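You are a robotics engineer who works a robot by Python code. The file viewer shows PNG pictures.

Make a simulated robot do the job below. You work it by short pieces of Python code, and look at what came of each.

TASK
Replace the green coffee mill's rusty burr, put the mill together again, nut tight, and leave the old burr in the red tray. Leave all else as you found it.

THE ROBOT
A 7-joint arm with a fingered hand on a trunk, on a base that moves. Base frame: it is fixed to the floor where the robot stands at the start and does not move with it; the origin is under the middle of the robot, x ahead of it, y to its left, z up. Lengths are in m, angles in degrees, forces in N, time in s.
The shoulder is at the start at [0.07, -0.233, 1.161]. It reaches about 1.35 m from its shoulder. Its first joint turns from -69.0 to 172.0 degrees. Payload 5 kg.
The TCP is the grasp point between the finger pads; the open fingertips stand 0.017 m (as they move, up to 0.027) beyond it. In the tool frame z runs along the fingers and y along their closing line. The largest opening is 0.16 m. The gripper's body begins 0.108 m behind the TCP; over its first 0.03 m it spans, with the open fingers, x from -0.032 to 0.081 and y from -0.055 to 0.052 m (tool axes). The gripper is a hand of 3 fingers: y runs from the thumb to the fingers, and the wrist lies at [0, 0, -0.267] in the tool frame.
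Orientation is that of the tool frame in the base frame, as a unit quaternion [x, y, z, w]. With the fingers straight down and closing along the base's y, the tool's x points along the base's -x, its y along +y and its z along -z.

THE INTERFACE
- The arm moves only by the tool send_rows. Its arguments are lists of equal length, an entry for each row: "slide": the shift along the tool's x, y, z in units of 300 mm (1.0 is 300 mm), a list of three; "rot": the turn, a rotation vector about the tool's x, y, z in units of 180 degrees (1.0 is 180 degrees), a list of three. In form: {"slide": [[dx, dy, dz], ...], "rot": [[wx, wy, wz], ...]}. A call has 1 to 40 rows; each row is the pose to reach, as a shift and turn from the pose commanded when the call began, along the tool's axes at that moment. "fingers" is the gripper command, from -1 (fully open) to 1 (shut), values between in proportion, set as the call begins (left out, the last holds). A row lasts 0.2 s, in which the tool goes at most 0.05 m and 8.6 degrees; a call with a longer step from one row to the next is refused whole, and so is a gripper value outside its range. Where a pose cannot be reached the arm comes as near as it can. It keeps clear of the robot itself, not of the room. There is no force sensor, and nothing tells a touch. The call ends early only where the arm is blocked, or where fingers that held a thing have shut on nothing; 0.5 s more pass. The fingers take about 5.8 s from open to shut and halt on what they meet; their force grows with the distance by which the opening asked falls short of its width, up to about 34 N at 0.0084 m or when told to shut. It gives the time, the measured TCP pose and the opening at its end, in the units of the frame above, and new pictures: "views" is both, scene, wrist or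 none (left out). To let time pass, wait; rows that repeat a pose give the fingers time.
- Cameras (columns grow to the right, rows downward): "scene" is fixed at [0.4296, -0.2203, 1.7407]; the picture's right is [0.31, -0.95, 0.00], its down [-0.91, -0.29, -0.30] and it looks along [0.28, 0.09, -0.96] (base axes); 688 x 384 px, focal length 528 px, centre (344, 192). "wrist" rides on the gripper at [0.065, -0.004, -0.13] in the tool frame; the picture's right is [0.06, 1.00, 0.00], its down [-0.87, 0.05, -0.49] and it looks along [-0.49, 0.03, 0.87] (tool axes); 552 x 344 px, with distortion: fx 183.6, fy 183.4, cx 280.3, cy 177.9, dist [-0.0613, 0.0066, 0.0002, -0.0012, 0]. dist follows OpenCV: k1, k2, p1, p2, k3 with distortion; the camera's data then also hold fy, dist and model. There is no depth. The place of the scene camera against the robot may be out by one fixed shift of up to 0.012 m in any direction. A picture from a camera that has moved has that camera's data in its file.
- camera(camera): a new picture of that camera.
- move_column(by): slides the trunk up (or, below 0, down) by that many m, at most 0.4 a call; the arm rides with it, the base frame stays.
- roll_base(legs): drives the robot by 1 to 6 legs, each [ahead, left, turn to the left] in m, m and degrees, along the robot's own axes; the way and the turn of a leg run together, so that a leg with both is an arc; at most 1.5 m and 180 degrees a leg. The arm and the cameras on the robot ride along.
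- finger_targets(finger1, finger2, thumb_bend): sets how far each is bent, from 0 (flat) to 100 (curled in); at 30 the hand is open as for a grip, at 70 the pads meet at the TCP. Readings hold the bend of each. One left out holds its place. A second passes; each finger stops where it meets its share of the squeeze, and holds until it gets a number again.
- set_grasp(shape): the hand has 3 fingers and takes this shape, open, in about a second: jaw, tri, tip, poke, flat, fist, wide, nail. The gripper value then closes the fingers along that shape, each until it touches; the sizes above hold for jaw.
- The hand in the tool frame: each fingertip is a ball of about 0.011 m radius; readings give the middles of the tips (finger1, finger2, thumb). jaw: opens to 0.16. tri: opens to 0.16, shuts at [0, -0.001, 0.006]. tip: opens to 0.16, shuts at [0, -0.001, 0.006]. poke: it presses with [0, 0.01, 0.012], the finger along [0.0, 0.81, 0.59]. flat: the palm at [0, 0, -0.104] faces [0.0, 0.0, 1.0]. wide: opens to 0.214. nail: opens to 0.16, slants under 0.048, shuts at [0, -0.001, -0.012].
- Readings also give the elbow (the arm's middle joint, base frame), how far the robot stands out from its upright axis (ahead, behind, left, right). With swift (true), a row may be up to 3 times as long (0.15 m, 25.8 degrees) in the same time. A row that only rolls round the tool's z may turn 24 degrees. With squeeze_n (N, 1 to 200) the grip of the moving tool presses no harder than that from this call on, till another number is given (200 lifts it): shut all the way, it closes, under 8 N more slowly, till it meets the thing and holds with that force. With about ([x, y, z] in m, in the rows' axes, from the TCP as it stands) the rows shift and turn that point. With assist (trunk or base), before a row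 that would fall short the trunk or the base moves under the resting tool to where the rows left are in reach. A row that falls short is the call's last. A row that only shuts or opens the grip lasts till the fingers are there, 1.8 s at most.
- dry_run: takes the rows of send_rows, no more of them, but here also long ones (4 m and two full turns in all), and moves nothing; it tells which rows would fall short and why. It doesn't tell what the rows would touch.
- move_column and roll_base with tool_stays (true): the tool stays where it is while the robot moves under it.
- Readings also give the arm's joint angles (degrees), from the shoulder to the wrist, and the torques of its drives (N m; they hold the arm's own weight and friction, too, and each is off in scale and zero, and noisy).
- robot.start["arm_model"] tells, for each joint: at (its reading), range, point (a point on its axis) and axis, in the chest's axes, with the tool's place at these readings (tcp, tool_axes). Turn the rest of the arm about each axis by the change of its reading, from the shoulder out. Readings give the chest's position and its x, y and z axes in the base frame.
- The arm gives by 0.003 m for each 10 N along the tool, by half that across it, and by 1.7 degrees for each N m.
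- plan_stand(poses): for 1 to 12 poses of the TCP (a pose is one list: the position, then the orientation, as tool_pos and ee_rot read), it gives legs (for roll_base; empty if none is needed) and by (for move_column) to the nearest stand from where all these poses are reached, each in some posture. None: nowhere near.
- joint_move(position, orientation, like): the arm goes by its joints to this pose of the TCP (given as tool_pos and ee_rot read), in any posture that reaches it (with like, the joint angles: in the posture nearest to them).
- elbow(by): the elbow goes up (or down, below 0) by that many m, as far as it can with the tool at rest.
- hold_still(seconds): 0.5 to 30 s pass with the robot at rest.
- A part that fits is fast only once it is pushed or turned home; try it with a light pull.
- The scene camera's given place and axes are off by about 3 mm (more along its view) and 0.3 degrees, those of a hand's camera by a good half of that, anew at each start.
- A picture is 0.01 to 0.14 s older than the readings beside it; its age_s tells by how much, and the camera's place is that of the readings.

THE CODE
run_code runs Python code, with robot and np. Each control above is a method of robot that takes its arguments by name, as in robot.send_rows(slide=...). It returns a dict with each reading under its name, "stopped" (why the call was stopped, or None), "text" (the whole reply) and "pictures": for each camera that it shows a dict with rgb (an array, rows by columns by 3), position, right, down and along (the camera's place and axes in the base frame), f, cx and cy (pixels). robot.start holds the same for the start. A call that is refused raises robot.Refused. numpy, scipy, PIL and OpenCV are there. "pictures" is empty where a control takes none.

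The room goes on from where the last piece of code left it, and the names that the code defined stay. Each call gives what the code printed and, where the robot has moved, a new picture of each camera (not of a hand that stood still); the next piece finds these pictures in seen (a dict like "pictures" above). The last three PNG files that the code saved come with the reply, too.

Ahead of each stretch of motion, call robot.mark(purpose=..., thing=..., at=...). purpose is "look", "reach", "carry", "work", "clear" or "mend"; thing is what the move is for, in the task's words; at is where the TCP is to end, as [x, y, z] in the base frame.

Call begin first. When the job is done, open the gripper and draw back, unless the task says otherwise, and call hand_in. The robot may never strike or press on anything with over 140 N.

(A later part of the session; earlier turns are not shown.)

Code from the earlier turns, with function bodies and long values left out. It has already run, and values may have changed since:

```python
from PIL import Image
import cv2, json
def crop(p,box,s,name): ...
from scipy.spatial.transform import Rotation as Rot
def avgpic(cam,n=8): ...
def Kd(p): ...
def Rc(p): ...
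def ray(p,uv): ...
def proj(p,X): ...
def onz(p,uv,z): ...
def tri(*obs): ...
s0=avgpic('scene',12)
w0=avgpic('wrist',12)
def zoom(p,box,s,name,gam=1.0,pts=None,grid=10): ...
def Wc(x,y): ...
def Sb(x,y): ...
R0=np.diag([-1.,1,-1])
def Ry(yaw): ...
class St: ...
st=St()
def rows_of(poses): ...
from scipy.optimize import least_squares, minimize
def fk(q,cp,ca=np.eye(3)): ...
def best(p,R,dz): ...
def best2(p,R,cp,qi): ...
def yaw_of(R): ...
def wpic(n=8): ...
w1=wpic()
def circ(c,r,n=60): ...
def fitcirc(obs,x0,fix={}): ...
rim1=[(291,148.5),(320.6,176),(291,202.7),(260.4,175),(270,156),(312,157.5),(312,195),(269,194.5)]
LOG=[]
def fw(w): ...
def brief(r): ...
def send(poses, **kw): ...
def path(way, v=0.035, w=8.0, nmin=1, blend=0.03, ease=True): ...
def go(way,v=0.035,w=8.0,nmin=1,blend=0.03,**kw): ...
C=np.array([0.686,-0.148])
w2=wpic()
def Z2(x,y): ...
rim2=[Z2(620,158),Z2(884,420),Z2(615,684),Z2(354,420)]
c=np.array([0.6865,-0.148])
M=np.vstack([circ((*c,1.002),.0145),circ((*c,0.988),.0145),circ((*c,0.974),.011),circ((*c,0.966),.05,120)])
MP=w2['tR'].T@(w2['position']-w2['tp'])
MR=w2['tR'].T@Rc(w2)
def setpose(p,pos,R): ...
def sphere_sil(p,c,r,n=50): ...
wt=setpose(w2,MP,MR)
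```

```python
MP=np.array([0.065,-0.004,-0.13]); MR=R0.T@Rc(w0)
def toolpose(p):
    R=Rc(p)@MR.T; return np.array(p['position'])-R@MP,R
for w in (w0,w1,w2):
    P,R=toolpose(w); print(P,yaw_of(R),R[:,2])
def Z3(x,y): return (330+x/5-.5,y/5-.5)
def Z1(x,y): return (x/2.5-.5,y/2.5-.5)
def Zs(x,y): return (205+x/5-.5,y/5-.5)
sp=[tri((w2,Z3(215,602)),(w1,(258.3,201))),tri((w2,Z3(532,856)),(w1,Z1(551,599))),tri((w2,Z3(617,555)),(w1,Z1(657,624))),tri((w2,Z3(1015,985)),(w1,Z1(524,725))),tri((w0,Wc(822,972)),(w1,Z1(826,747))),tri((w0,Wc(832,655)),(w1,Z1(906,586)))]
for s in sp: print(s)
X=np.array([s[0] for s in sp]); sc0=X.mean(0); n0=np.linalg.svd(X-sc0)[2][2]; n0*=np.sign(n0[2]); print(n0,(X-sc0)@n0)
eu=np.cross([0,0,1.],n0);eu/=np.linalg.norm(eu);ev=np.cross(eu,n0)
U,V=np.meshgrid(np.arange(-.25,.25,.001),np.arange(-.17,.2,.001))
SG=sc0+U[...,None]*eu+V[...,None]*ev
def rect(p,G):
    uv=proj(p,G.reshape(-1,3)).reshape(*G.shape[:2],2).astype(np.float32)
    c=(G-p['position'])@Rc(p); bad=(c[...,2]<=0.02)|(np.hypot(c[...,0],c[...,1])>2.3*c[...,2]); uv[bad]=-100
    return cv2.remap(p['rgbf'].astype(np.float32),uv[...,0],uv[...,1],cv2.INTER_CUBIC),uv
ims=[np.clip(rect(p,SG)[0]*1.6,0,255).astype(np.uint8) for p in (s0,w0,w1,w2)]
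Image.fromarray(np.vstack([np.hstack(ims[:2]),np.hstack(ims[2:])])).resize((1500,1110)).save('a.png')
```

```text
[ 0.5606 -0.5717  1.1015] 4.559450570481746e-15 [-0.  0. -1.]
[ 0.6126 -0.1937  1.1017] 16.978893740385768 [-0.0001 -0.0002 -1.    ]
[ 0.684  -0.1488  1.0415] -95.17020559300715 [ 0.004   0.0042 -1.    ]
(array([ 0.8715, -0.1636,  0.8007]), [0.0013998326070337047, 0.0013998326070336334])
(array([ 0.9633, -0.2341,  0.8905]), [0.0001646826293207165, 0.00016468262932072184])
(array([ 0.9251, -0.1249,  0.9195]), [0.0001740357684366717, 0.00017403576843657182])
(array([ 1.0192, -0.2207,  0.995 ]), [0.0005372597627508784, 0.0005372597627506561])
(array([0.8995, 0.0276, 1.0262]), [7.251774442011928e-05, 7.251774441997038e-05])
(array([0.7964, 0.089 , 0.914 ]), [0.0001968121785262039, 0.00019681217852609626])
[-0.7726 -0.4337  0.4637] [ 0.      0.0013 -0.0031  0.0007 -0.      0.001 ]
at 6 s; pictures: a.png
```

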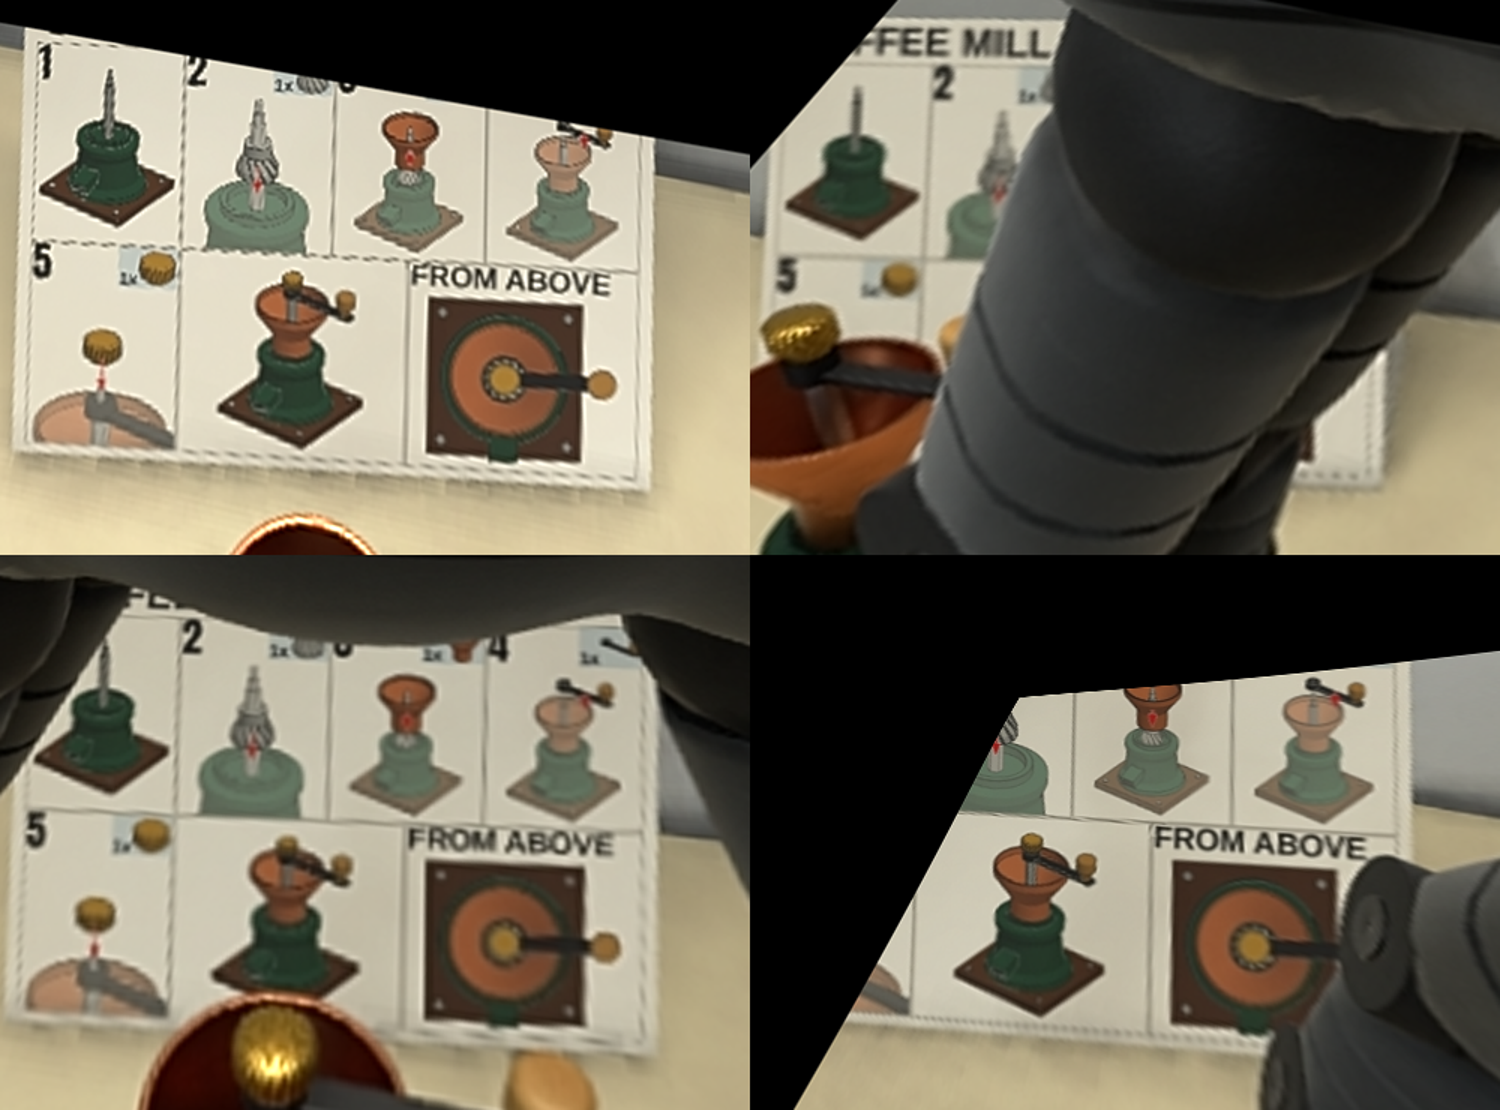

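```python
V_={'s0':s0,'w0':w0,'w1':w1,'w2':w2}
CAL=dict(m=np.zeros(8),s=np.zeros(6),v={})
def cal(p,name=None,K=None):
    K=K or CAL
    if 'dist' not in p:
        q=setpose(p,p['position']+K['s'][:3],Rot.from_rotvec(K['s'][3:]).as_matrix()@Rc(p)); q['cx']=p['cx']-.5;q['cy']=p['cy']-.5; return q
    P,R=toolpose(p); d=K['v'].get(name,np.zeros(6))
    P=P+d[:3];R=Rot.from_rotvec(d[3:]).as_matrix()@R
    q=setpose(p,P+R@(MP+K['m'][:3]),R@Rot.from_rotvec(K['m'][3:6]).as_matrix()@MR)
    q['cx']=p['cx']+K['m'][6];q['cy']=p['cy']+K['m'][7];q['P']=P;q['R']=R; return q
def intool(p):
    q=setpose(p,MP+CAL['m'][:3],Rot.from_rotvec(CAL['m'][3:6]).as_matrix()@MR); q['cx']=p['cx']+CAL['m'][6];q['cy']=p['cy']+CAL['m'][7]; return q
FE=[(45,62),(106,160),(106,205),(258,150),(258,195),(410,140),(408,215),(562,165),(560,230),(42,260),(150,272),(102,350),(300,305),(345,305),(255,400),(325,400),(440,280),(520,283),(585,285),(445,315),(570,320),(505,380),(600,385),(445,440),(565,445),(100,410)]
FE=[(int(x/1.5),int(y/1.5)) for x,y in FE]
OBS={}
def gray(a): return cv2.GaussianBlur(a.mean(2).astype(np.float32),(0,0),1.0)
def match_sheet(name,sr=14,h=17):
    A,uvA=rect(cal(s0),SG);A=gray(A)
    B,uvB=rect(cal(V_[name],name),SG);B=gray(B);cnt=0
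    for k in range(len(FE)):
        X=FEX[k]; o,rr=ray(cal(s0),X);P=o+rr*((sc0-o)@n0)/(rr@n0)
        xf=((P-sc0)@eu+.25)*1000;yf=((P-sc0)@ev+.17)*1000
        x,y=int(round(xf)),int(round(yf))
        if x-h-sr<0 or y-h-sr<0: continue
        if (uvB[y-h:y+h+1,x-h:x+h+1].min()<1) or uvB[y-h:y+h+1,x-h:x+h+1,0].max()>550: continue
        m=cv2.matchTemplate(B[y-h-sr:y+h+sr+1,x-h-sr:x+h+sr+1],A[y-h:y+h+1,x-h:x+h+1],cv2.TM_CCOEFF_NORMED)
        j,i=np.unravel_index(m.argmax(),m.shape)
        OBS.pop((name,'f%d'%k),None)
        if m.max()<.93 or min(i,j)==0 or i>=m.shape[1]-1 or j>=m.shape[0]-1: continue
        dx=.5*(m[j,i-1]-m[j,i+1])/(m[j,i-1]-2*m[j,i]+m[j,i+1]);dy=.5*(m[j-1,i]-m[j+1,i])/(m[j-1,i]-2*m[j,i]+m[j+1,i])
        Q=sc0+((xf+i-sr+dx)/1000-.25)*eu+((yf+j-sr+dy)/1000-.17)*ev
        OBS[(name,'f%d'%k)]=(proj(cal(V_[name],name),Q)[0],.2);cnt+=1
    return cnt
FEX=[proj(cal(s0),SG[y,x])[0] for x,y in FE]
for k,uv in enumerate(FEX): OBS[('s0','f%d'%k)]=(uv,.2)
for n in ('w0','w1','w2'): print(n,match_sheet(n))
man={'scFL':dict(s0=Sb(197,828),w0=Wc(539,243),w1=(314.3,124.4),w2=Z2(366,189)),
'scFR':dict(s0=Sb(701,835),w1=(264.3,120.7)),'scBL':dict(s0=(320.7,168.8),w2=Z2(737,54)),
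'burr':dict(s0=(230,232.4),w0=(528,132.8),w1=(386.2,125.2)),
'nut':dict(s0=(353,161),w0=(505.6,219.7),w1=(291.9,191.3),w2=Z2(624,519)),
'knob':dict(s0=(412.7,160),w1=(230.7,191.5),w2=Z2(762,958)),
'tFR':dict(w1=(28,33.5),w0=(213,139),s0=(665,321))}
for k,d in man.items():
    for n,uv in d.items(): OBS[(n,k)]=(np.array(uv,float),1. if k in('tFR','knob') else .4)
def pj(p,X):
    c=(X-p['position'])@np.array([p['right'],p['down'],p['along']]).T;x=c[:,0]/c[:,2];y=c[:,1]/c[:,2]
    k1,k2,p1,p2,k3=p.get('dist',np.zeros(5));r2=x*x+y*y;f=1+k1*r2+k2*r2*r2
    return np.c_[p['f']*(x*f+2*p1*x*y+p2*(r2+2*x*x))+p['cx'],p.get('fy',p['f'])*(y*f+p1*(r2+2*y*y)+2*p2*x*y)+p['cy']]
TIPO=[(np.array([.015,.041,.0072]),np.array([-.9,-1.8])),(np.array([-.015,.041,.0072]),np.array([-.6,-.8])),(np.array([0,-.041,.0045]),np.array([-1,-2.5]))]
TIPX=np.array([t[0] for t in TIPO]);TIPU=proj(wt,TIPX)+np.array([t[1] for t in TIPO])
PT={}
def BA(sp=.0005,sr=.05):
    global CAL
    ws=[n for n in V_ if n!='s0']
    names=sorted({k for _,k in OBS}); names=[k for k in names if sum((n,k) in OBS for n in V_)>=2]
    X0=[]
    for k in names:
        if k in PT: X0.append(PT[k])
        elif k[0]=='f':
            o,rr=ray(cal(s0),OBS[('s0',k)][0]);X0.append(o+rr*((sc0-o)@n0)/(rr@n0))
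        else: X0.append(tri(*[(cal(V_[n],n),OBS[(n,k)][0]) for n in V_ if (n,k) in OBS])[0] if k!='scFR' else np.array([.645,-.22,.81]))
    X0=np.array(X0); isf=np.array([k[0]=='f' for k in names])
    ob={n:([i for i,k in enumerate(names) if (n,k) in OBS],np.array([OBS[(n,k)][0] for k in names if (n,k) in OBS]).reshape(-1,2),np.array([OBS[(n,k)][1] for k in names if (n,k) in OBS])) for n in V_}
    def un(x): return dict(m=x[:8]*np.r_[[1e-3]*6,1,1],s=x[8:14]*1e-3,v={n:x[17+6*i:23+6*i]*1e-3 for i,n in enumerate(ws)}),x[14:17]*1e-3,X0+x[17+6*len(ws):].reshape(-1,3)*1e-3
    def res(x):
        K,pl,X=un(x);o=[K['m']/np.r_[[.002]*3,[np.radians(.2)]*3,.5,.5],K['s']/np.r_[[.008]*3,[np.radians(.3)]*3]]
        for n in ws:o.append(K['v'][n]/np.r_[[sp]*3,[np.radians(sr)]*3])
        D=X[isf]-sc0;o.append((D@n0-pl[0]-pl[1]*(D@eu)-pl[2]*(D@ev))/.0001)
        q=setpose(w0,MP+K['m'][:3],Rot.from_rotvec(K['m'][3:6]).as_matrix()@MR);q['cx']+=K['m'][6];q['cy']+=K['m'][7]
        o.append(((pj(q,TIPX)-TIPU)/1.2).ravel())
        for n,(ii,uv,s) in ob.items():
            if len(ii): o.append(((pj(cal(V_[n],n,K),X[ii])-uv)/s[:,None]).ravel())
        return np.concatenate(o)
    r=least_squares(res,np.zeros(17+6*len(ws)+X0.size),loss='soft_l1',max_nfev=25)
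    CAL,pl,X=un(r.x); PT.update(dict(zip(names,X)))
    print('rms',np.sqrt(np.mean(r.fun**2)),'mount',CAL['m'][:3]*1000,np.degrees(CAL['m'][3:6]),CAL['m'][6:],'scene',CAL['s'][:3]*1000,np.degrees(CAL['s'][3:]))
    for n in ws: print(' ',n,(CAL['v'][n][:3]*1000).round(2),np.degrees(CAL['v'][n][3:]).round(3))
    print({k:v for k,v in PT.items() if k[0]!='f'})
def replane():
    global sc0,n0,eu,ev,SG
    X=np.array([v for k,v in PT.items() if k[0]=='f']);m=X.mean(0);n0=np.linalg.svd(X-m)[2][2];n0*=np.sign(n0[2]);sc0=sc0-n0*((sc0-m)@n0)
    eu=np.cross([0,0,1.],n0);eu/=np.linalg.norm(eu);ev=np.cross(eu,n0);SG=sc0+U[...,None]*eu+V[...,None]*ev
BA();replane()
for n in ('w0','w1','w2'): print(n,match_sheet(n,6))
BA()
```

```text
w0 2
w1 22
w2 13
rms 0.4072490647592691 mount [-1.3558 -0.0857  1.3836] [-0.0916 -0.1746 -0.1283] [-0.7656 -0.2371] scene [-7.8592  4.9373 -1.2243] [ 0.0049 -0.0166 -0.1271]
  w0 [ 0.   -0.04  0.08] [0.002 0.008 0.008]
  w1 [0.03 0.21 0.12] [ 0.011 -0.011  0.001]
  w2 [-0.01 -0.19 -0.21] [-0.002  0.003 -0.004]
{'burr': array([0.5572, 0.0377, 0.8311]), 'knob': array([ 0.7132, -0.229 ,  1.013 ]), 'nut': array([ 0.6883, -0.1448,  1.0034]), 'scBL': array([ 0.727 , -0.0733,  0.8062]), 'scFL': array([ 0.6169, -0.1068,  0.8113]), 'scFR': array([ 0.6435, -0.2155,  0.8368]), 'tFR': array([ 0.6447, -0.7291,  0.7986])}
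w0 2
w1 23
w2 12
rms 0.2813354134444973 mount [-1.2987 -0.1038  1.3696] [-0.1049 -0.2095 -0.1385] [-0.723  -0.1747] scene [-8.0492  4.6906 -1.2779] [ 0.0302 -0.0267 -0.1466]
  w0 [ 0.   -0.04  0.08] [0.003 0.006 0.011]
  w1 [0.03 0.21 0.1 ] [ 0.01  -0.008 -0.004]
  w2 [-0.01 -0.19 -0.18] [-0.003  0.003 -0.001]
{'burr': array([0.5573, 0.0378, 0.8311]), 'knob': array([ 0.7132, -0.229 ,  1.0131]), 'nut': array([ 0.6883, -0.1448,  1.0035]), 'scBL': array([ 0.7269, -0.0734,  0.8067]), 'scFL': array([ 0.6169, -0.1068,  0.8115]), 'scFR': array([ 0.645 , -0.2155,  0.8305]), 'tFR': array([ 0.6447, -0.7291,  0.7983])}
at 6 s; pictures: none, as the robot has not moved
```

```python
C=np.array([0.6883,-0.1448]); cd=PT['knob'][:2]-C; print(np.linalg.norm(cd),np.degrees(np.arctan2(cd[1],cd[0]))); cd/=np.linalg.norm(cd); cn=np.array([-cd[1],cd[0]])
def bar(z,w,c=None,d=None,a=.012,b=.093):
    c=C if c is None else c; d=cd if d is None else d; n=np.array([-d[1],d[0]])
    return np.array([[*(c+d*s+n*k*w/2),z] for s in np.linspace(a,b,30) for k in(-1,1)])
M=np.vstack([circ((*C,1.003),.0145),circ((*C,0.9925),.0145),circ((*C,0.978),.0105),circ((*C,0.964),.05,120),bar(.982,.012)])
zoom(w0,(455,190,520,235),18,'a.png',gam=.5,pts=proj(cal(w0,'w0'),M),grid=5)
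zoom(w1,(220,165,315,208),14,'b.png',gam=.5,pts=proj(cal(w1,'w1'),M),grid=5)
zoom(w2,(235,80,330,230),8,'c.png',gam=.5,pts=proj(cal(w2,'w2'),M),grid=5)
```

```text
0.08781178328247427 -73.52825023080113
at 6 s; pictures: a.png, b.png, c.png
```

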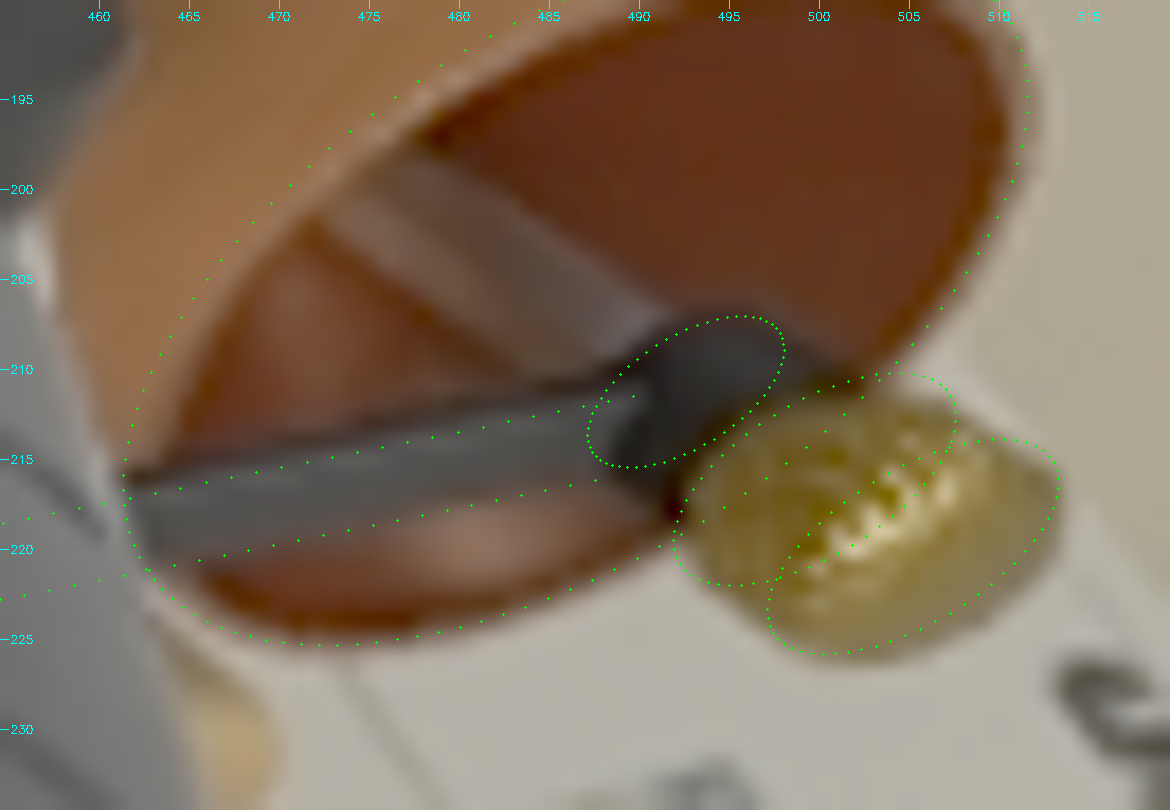

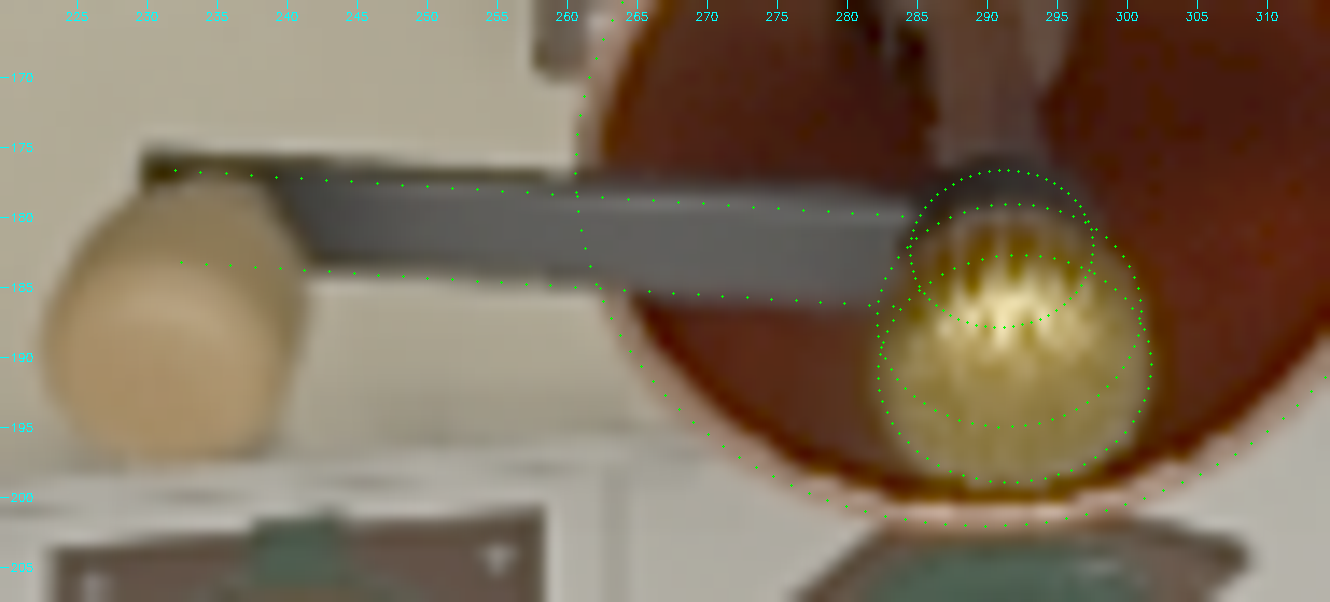

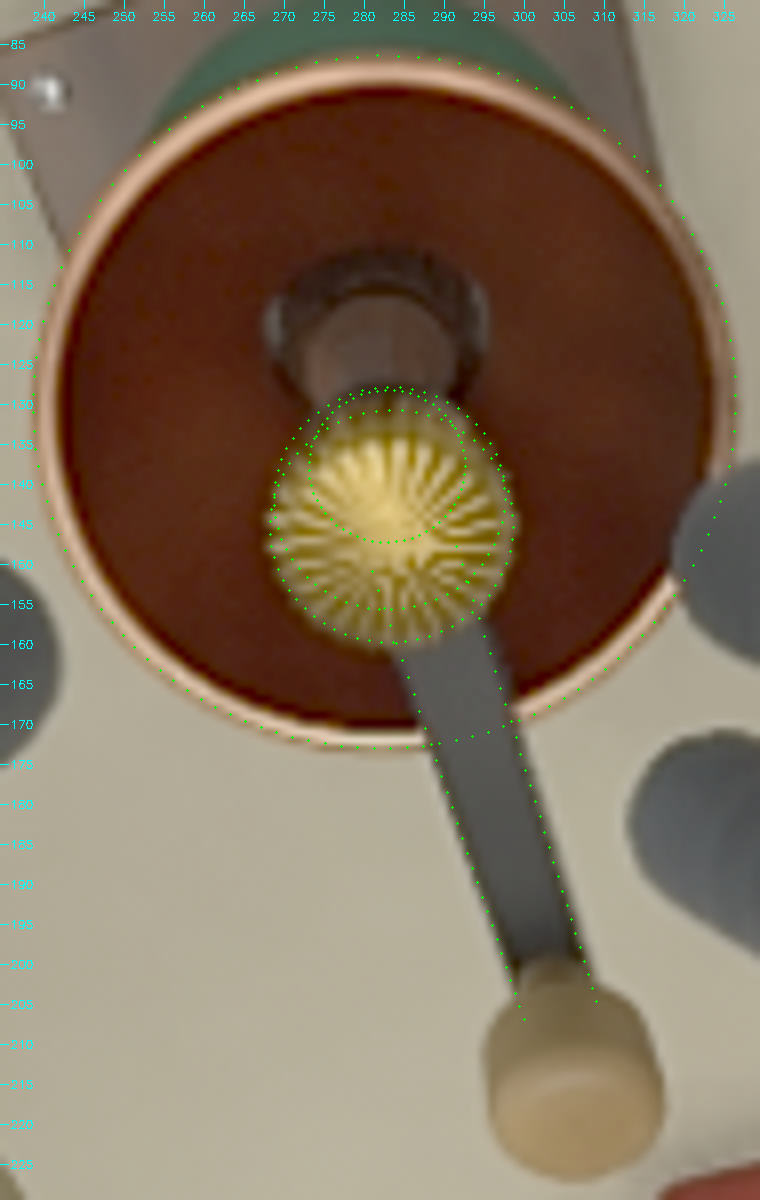

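```python
P1,R1=toolpose(w1); dR=R1@w1['cR'].T
st.p=P1+dR@(st.p-w1['cp']); st.R=dR@st.R
print(st.p,st.R[:,2],toolpose(w2)[0],toolpose(w2)[1][:,2])
def at(c,z,yaw,off=(0,0.0023)):
    return (np.r_[c,z]-Ry(yaw)@np.array([off[0],off[1],0]),yaw)
def where():
    p=robot.camera(camera='wrist')['pictures']['wrist'];P,R=toolpose(p)
    print('  cam-based',P,'err mm',((P-st.p)*1000).round(2),'yaw %.2f'%yaw_of(R),'roterr',np.degrees(Rot.from_matrix(R@st.R.T).as_rotvec()).round(2)); return P,R
go([at(C,1.004,-105)],v=.02,fingers=fw(0.044)); where()
w3=wpic()
M=np.vstack([circ((*C,1.004),.015),circ((*C,0.964),.05,120),bar(.982,.012)])
zoom(w3,(200,90,360,230),8,'a.png',gam=.6,pts=proj(cal(w3),M))
send([(st.p,st.yaw)]*2,fingers=1); where()
w4=wpic()
zoom(w4,(200,90,360,230),8,'b.png',gam=.6,pts=proj(cal(w4),M))
```

```text
[ 0.6852 -0.149   1.0395] [ 0.0039  0.0004 -1.    ] [ 0.684  -0.1488  1.0415] [ 0.004   0.0042 -1.    ]
t 7.3 stop None pos [0.6864, -0.1442, 1.006] err mm [0.3 0.  2. ] yaw -104.9 roterr [-0.21  0.27  0.14]
  w 0.0429 bend [60.0, 60.0, 60.0] tips [[0.0158, 0.0311, 0.0058], [-0.0155, 0.0316, 0.0058], [-0.0001, -0.0311, 0.0045]]
  q [-22.5, 128.4, 18.3, 110.0, -68.6, 29.4, 161.3] tau [24.57, 24.34, 13.85, -10.23, -0.25, 0.16, 0.1] trunk [-0.551, 0.389]
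  cam-based [ 0.6858 -0.1443  1.0066] err mm [-0.28 -0.05  2.64] yaw -104.91 roterr [-0.14  0.37  0.09]
t 9.2 stop None pos [0.6868, -0.1439, 1.0056] err mm [0.7 0.3 1.6] yaw -105.0 roterr [-0.14  0.18  0.05]
  w 0.0177 bend [67.0, 66.0, 65.0] tips [[0.0143, 0.0171, 0.0061], [-0.0148, 0.0174, 0.0064], [0.0002, -0.0199, 0.0042]]
  q [-22.4, 128.3, 18.3, 110.1, -68.5, 29.2, 161.4] tau [25.39, 24.22, 14.11, -9.98, -0.55, 0.28, 0.09] trunk [-0.551, 0.389]
  cam-based [ 0.6849 -0.1433  1.0047] err mm [-1.21  0.87  0.65] yaw -104.85 roterr [-0.26  0.28  0.15]
at 9 s; pictures: scene, wrist, a.png, b.png
```

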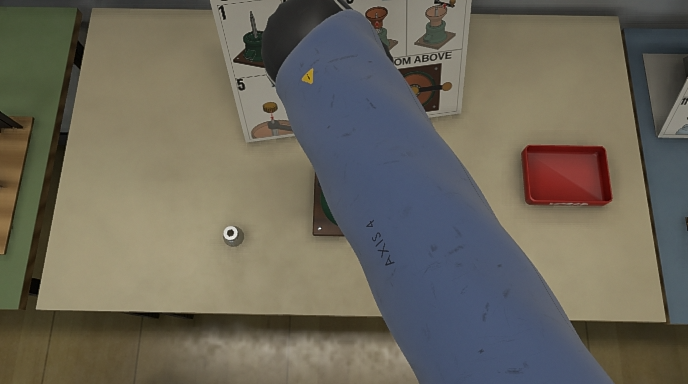

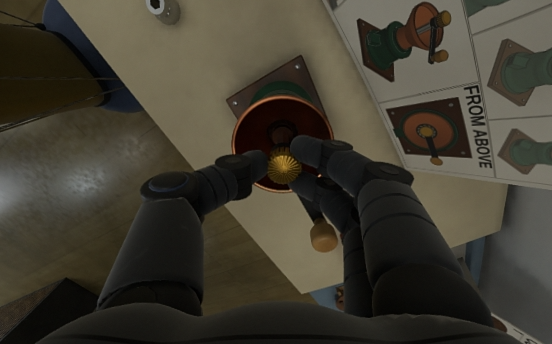

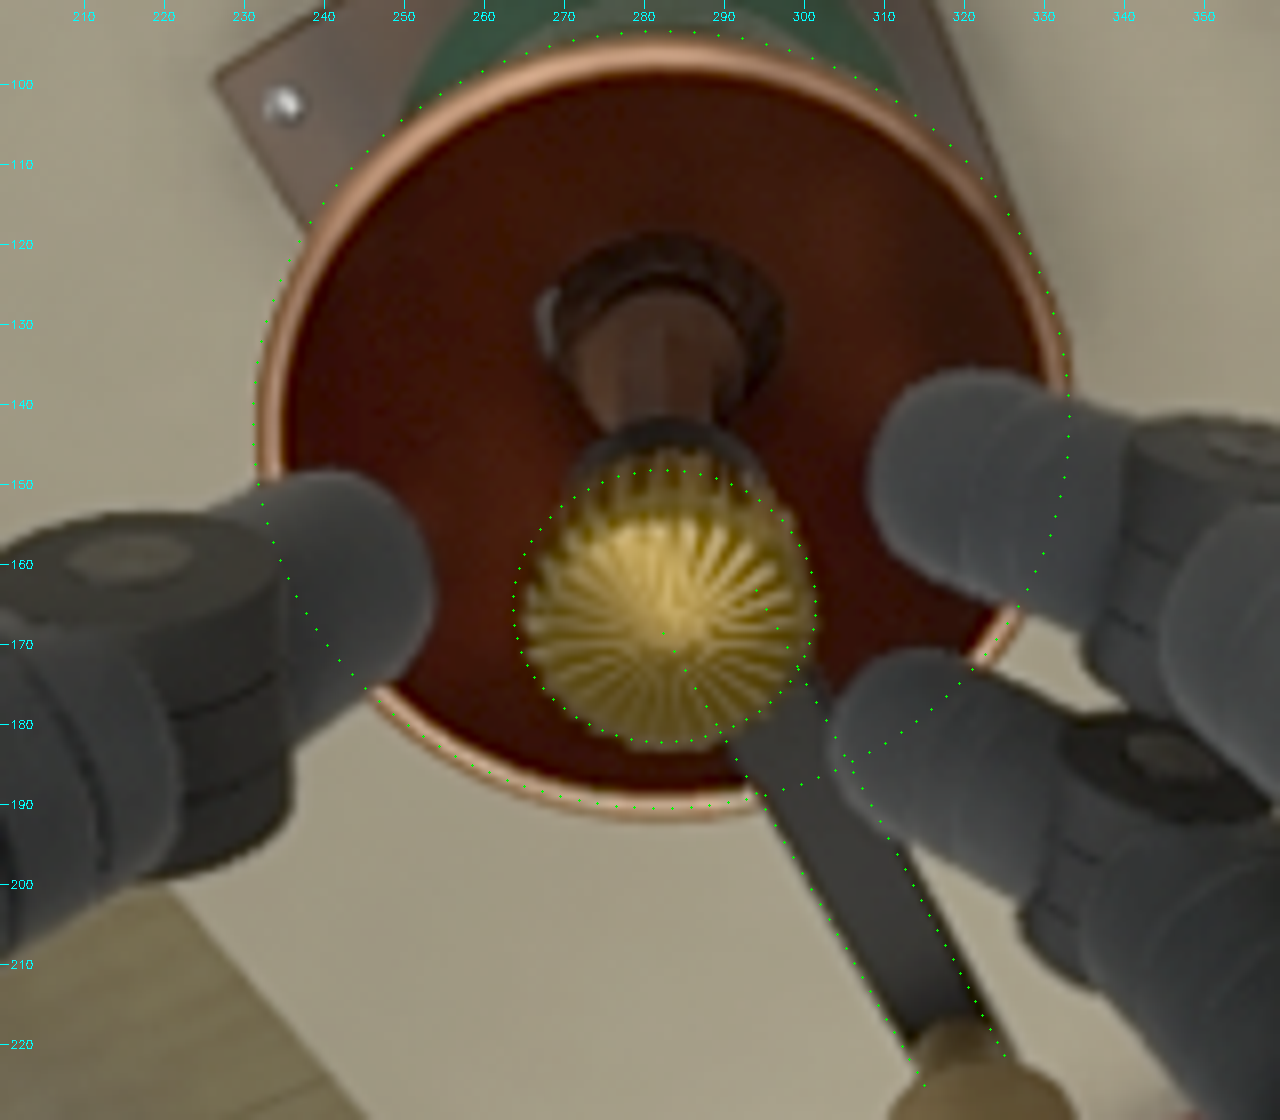

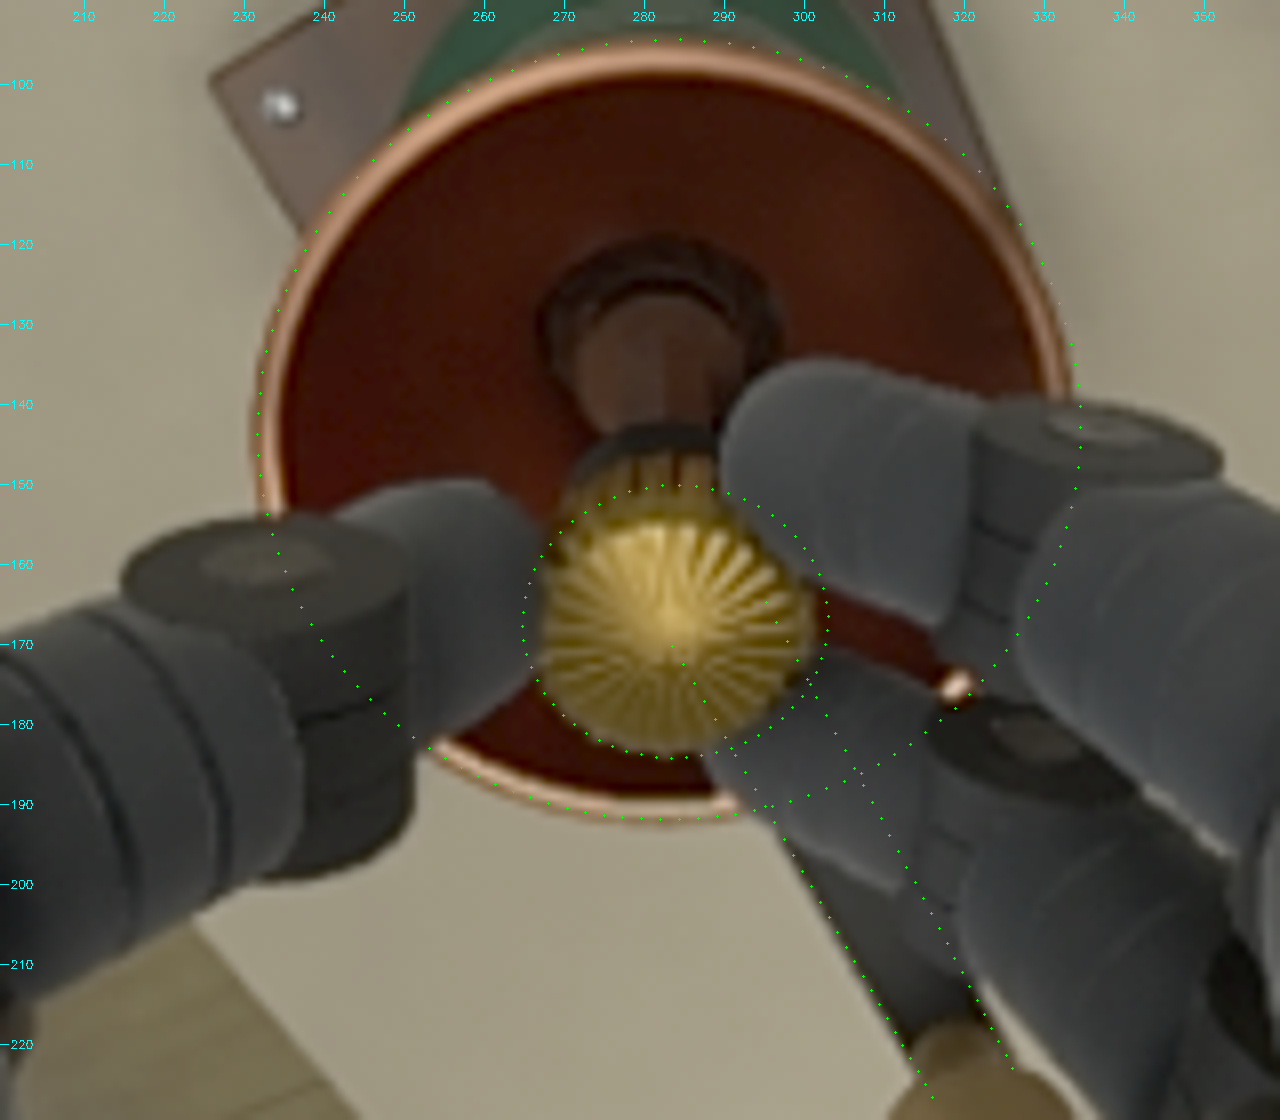

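```python
robot.mark(purpose='work',thing='nut (unscrew)',at=[*C,1.005])
NO=(0,0.0017)
def turn(c,y0,y1,z0,z1,off=NO,step=8.4,**kw):
    n=int(np.ceil(abs(y1-y0)/step)); return send([at(c,z0+(z1-z0)*t,y0+(y1-y0)*t,off) for t in np.arange(1,n+1)/n],**kw)
turn(C,-105,-7,1.004,1.0045); where()
w5=wpic()
zoom(w5,(200,90,360,230),8,'a.png',gam=.6,pts=proj(cal(w5),M))
zoom(w4,(138,0,188,32),22,'b.png',gam=.7)
```

```text
t 12.0 stop None pos [0.6881, -0.1463, 1.0053] err mm [0.  0.2 0.8] yaw -6.9 roterr [0.12 0.11 0.12]
  w 0.0174 bend [68.0, 66.0, 65.0] tips [[0.0157, 0.0158, 0.0064], [-0.0148, 0.0174, 0.0064], [0.0002, -0.0199, 0.0042]]
  q [-19.3, 134.6, 8.8, 110.8, -58.1, 32.4, 65.7] tau [25.74, 24.78, 14.95, -10.53, 0.56, 1.42, 0.29] trunk [-0.551, 0.389]
  cam-based [ 0.6877 -0.1472  1.0071] err mm [-0.37 -0.72  2.55] yaw -6.96 roterr [ 0.13 -0.05  0.04]
at 12 s; pictures: scene, wrist, a.png, b.png
```

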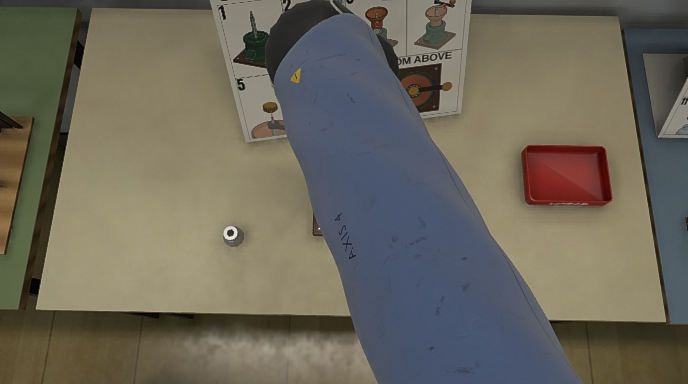

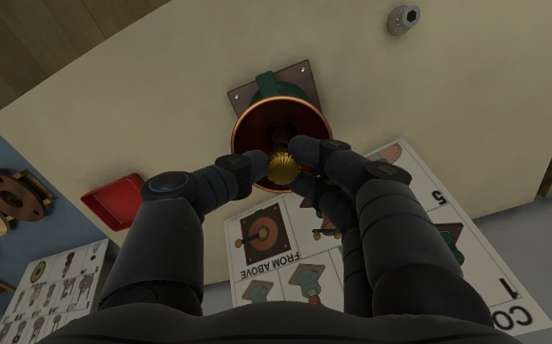

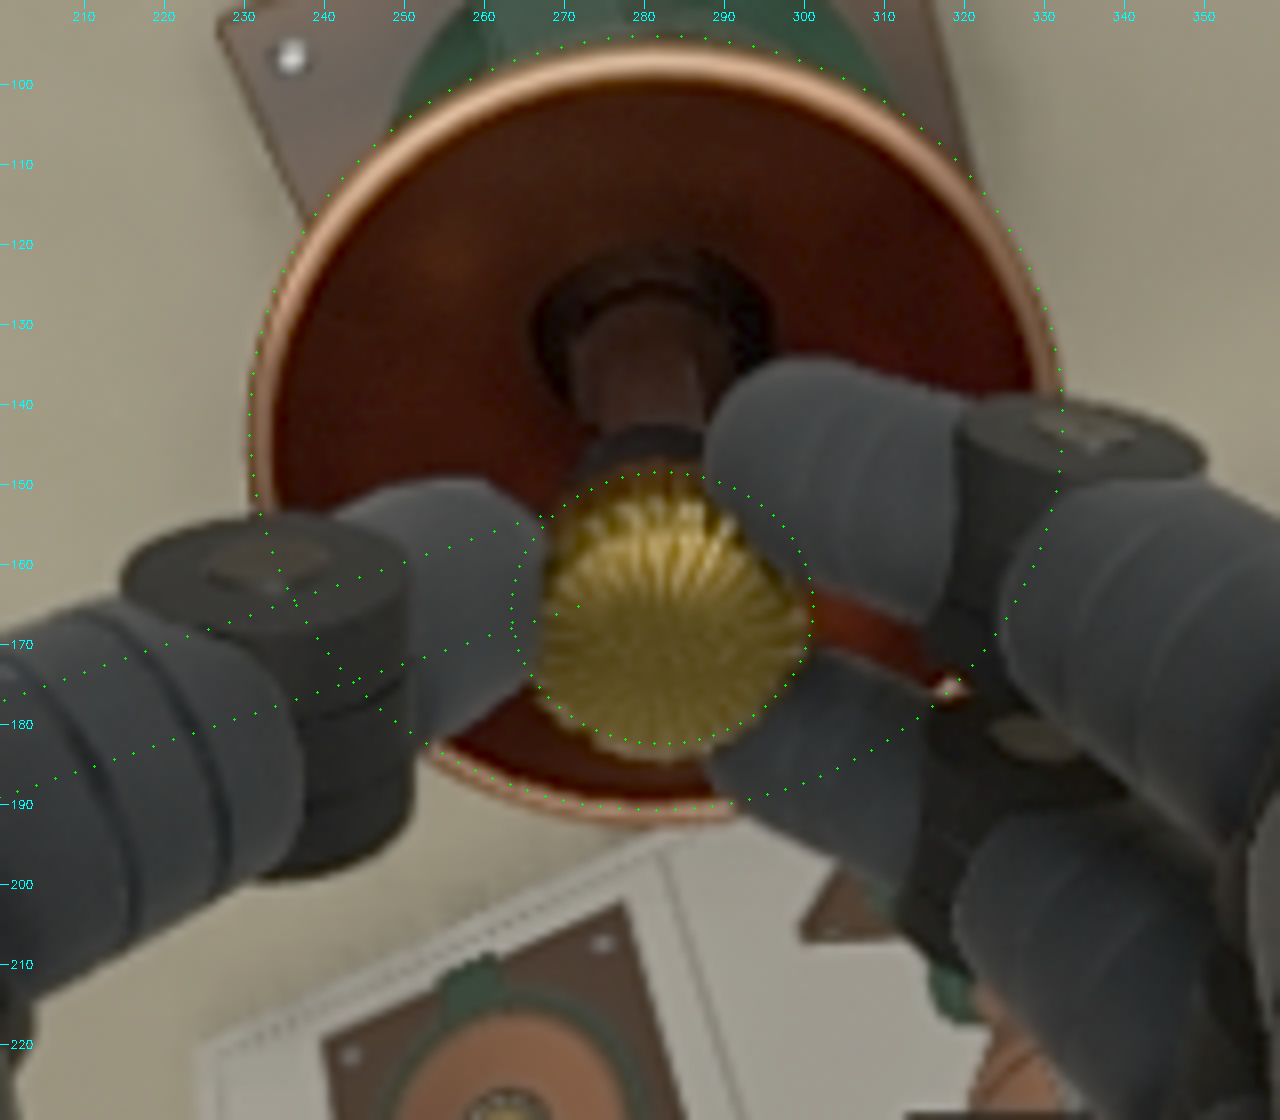

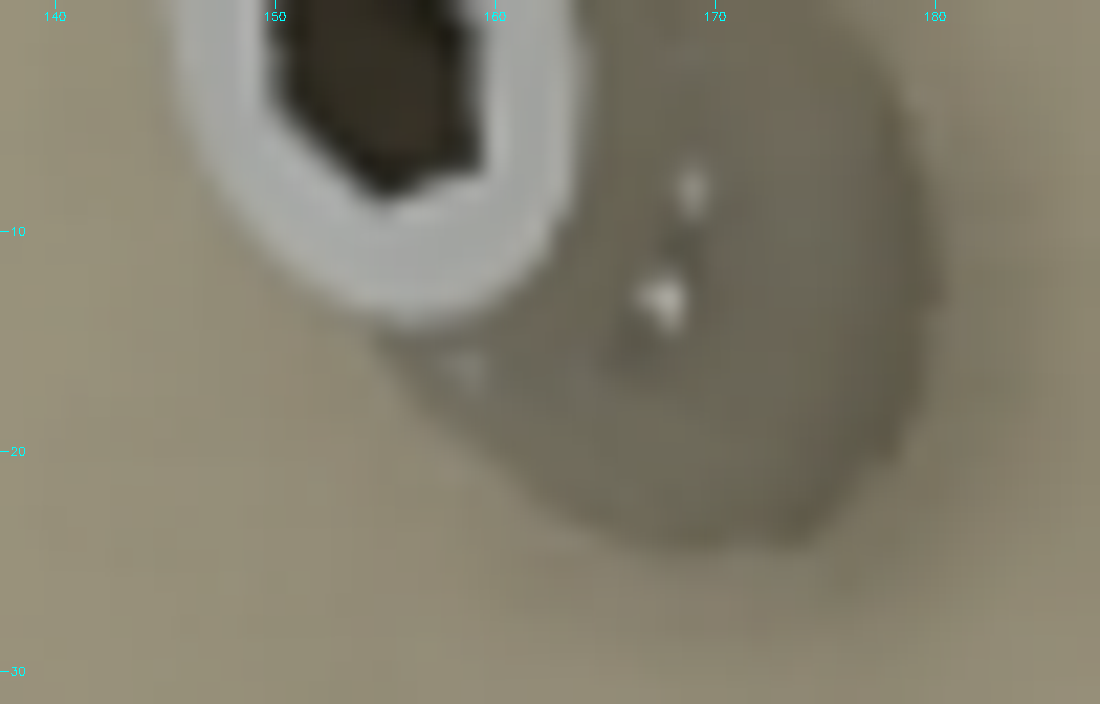

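```python
turn(C,-7,215,1.0045,1.0065); where()
w6=wpic()
zoom(w6,(200,90,360,230),8,'a.png',gam=.6,pts=proj(cal(w6),M))
zoom(w5,(380,0,430,42),22,'b.png',gam=.7,grid=5)
```

```text
t 17.8 stop None pos [0.6888, -0.1414, 1.0071] err mm [1.5 2.  0.6] yaw -144.8 roterr [-0.07 -0.14  0.17]
  w 0.0165 bend [67.0, 67.0, 65.0] tips [[0.0157, 0.0158, 0.0064], [-0.0148, 0.0174, 0.0064], [0.0, -0.0198, 0.004]]
  q [-18.9, 136.6, 7.1, 111.2, -55.2, 33.0, -155.1] tau [25.63, 23.19, 10.49, -11.24, -1.91, 0.99, 0.18] trunk [-0.551, 0.389]
  cam-based [ 0.6886 -0.1413  1.0067] err mm [1.27 2.06 0.16] yaw -144.79 roterr [-0.09  0.    0.21]
at 18 s; pictures: scene, wrist, a.png, b.png
```

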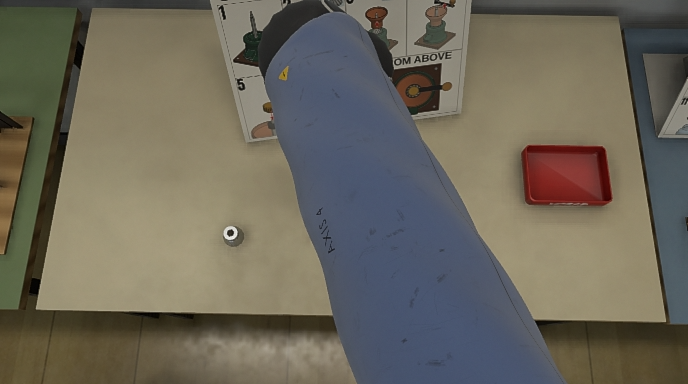

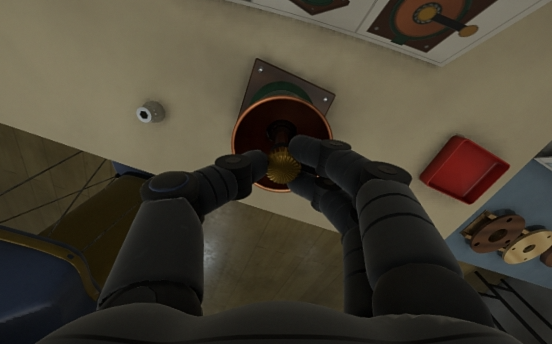

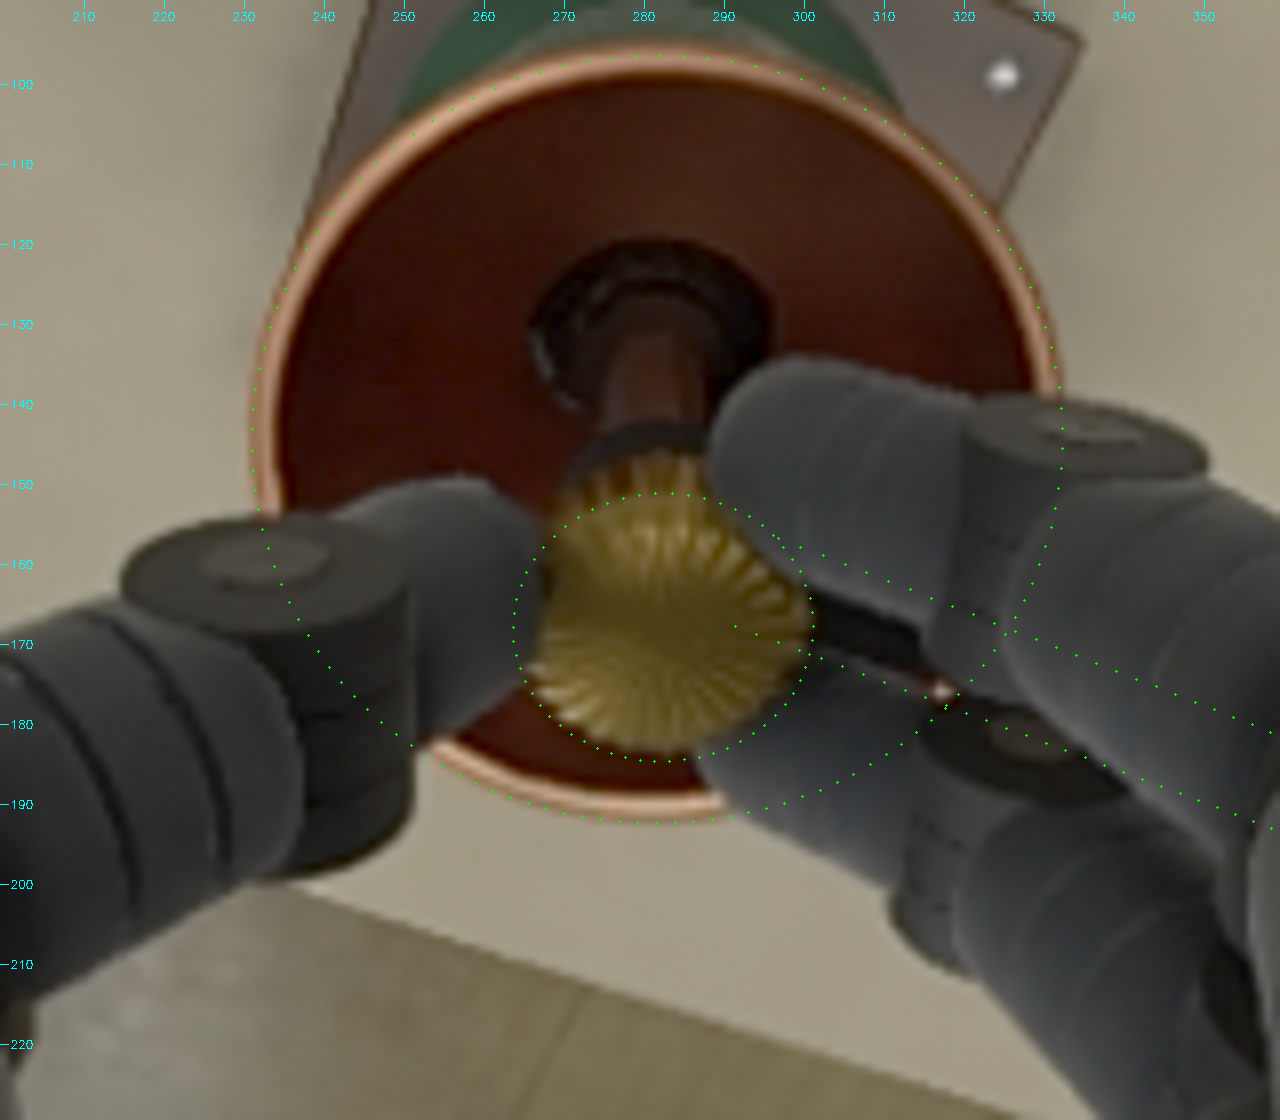

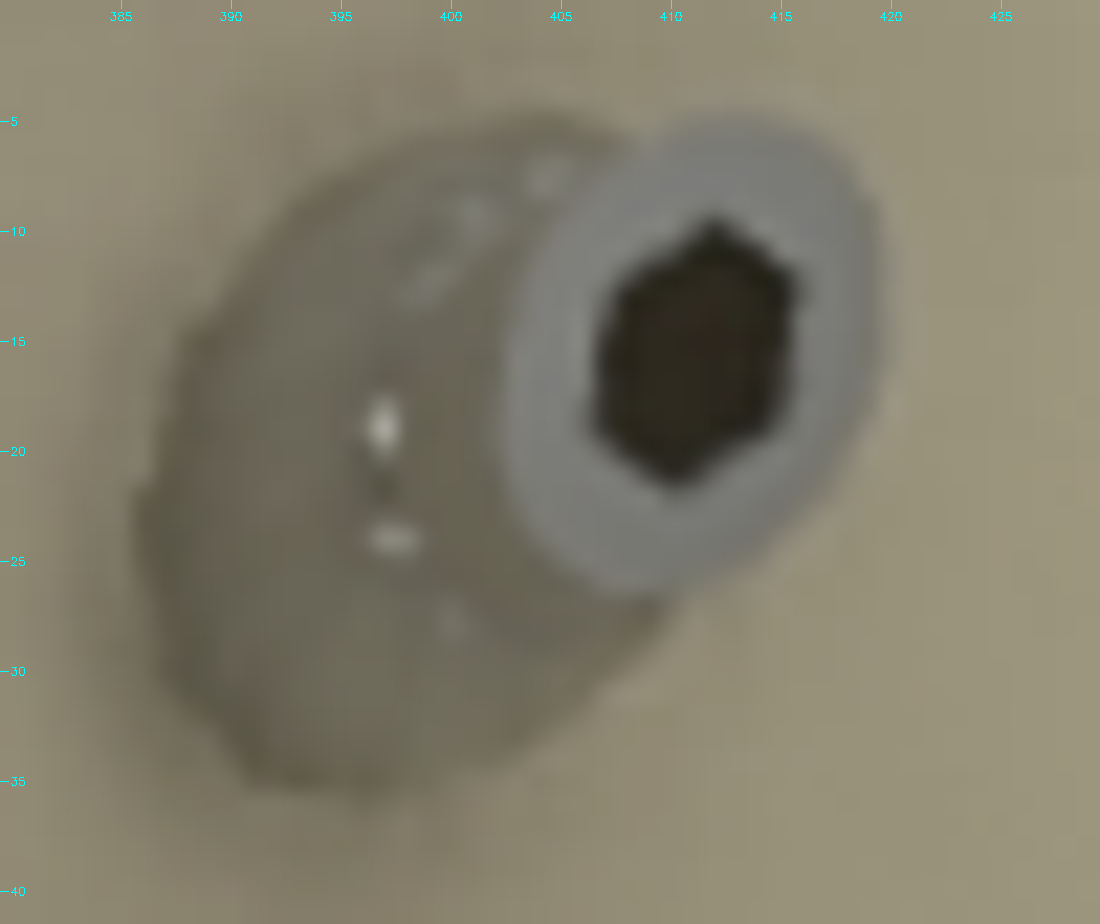

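```python
def taus(n=1): return np.array(st.last['joint torques'])
send([(st.p+[0.0005,0.0008,0.003],st.yaw)]); where()
w7=wpic()
def side(ps,box,s,name,gam=.6):
    ims=[]
    for p in ps:
        zoom(p,box,s,'tmp.png',gam=gam); ims.append(np.array(Image.open('tmp.png')))
    import os; os.remove('tmp.png'); Image.fromarray(np.hstack(ims)).save(name)
side([w4,w6,w7],(258,90,308,200),9,'a.png')
```

```text
t 18.3 stop None pos [0.6889, -0.1413, 1.0076] err mm [ 1.1  1.3 -1.9] yaw -144.7 roterr [ 0.03 -0.11  0.28]
  w 0.0167 bend [67.0, 66.0, 65.0] tips [[0.0157, 0.0158, 0.0064], [-0.0148, 0.0174, 0.0064], [-0.0002, -0.0184, 0.0033]]
  q [-18.9, 136.7, 7.1, 111.2, -55.3, 33.2, -155.1] tau [28.95, 25.13, 13.62, -13.6, -1.4, 1.2, 0.2] trunk [-0.551, 0.389]
  cam-based [ 0.6887 -0.1413  1.0071] err mm [ 0.89  1.34 -2.36] yaw -144.77 roterr [-0.09  0.09  0.23]
at 18 s; pictures: scene, wrist, a.png
```

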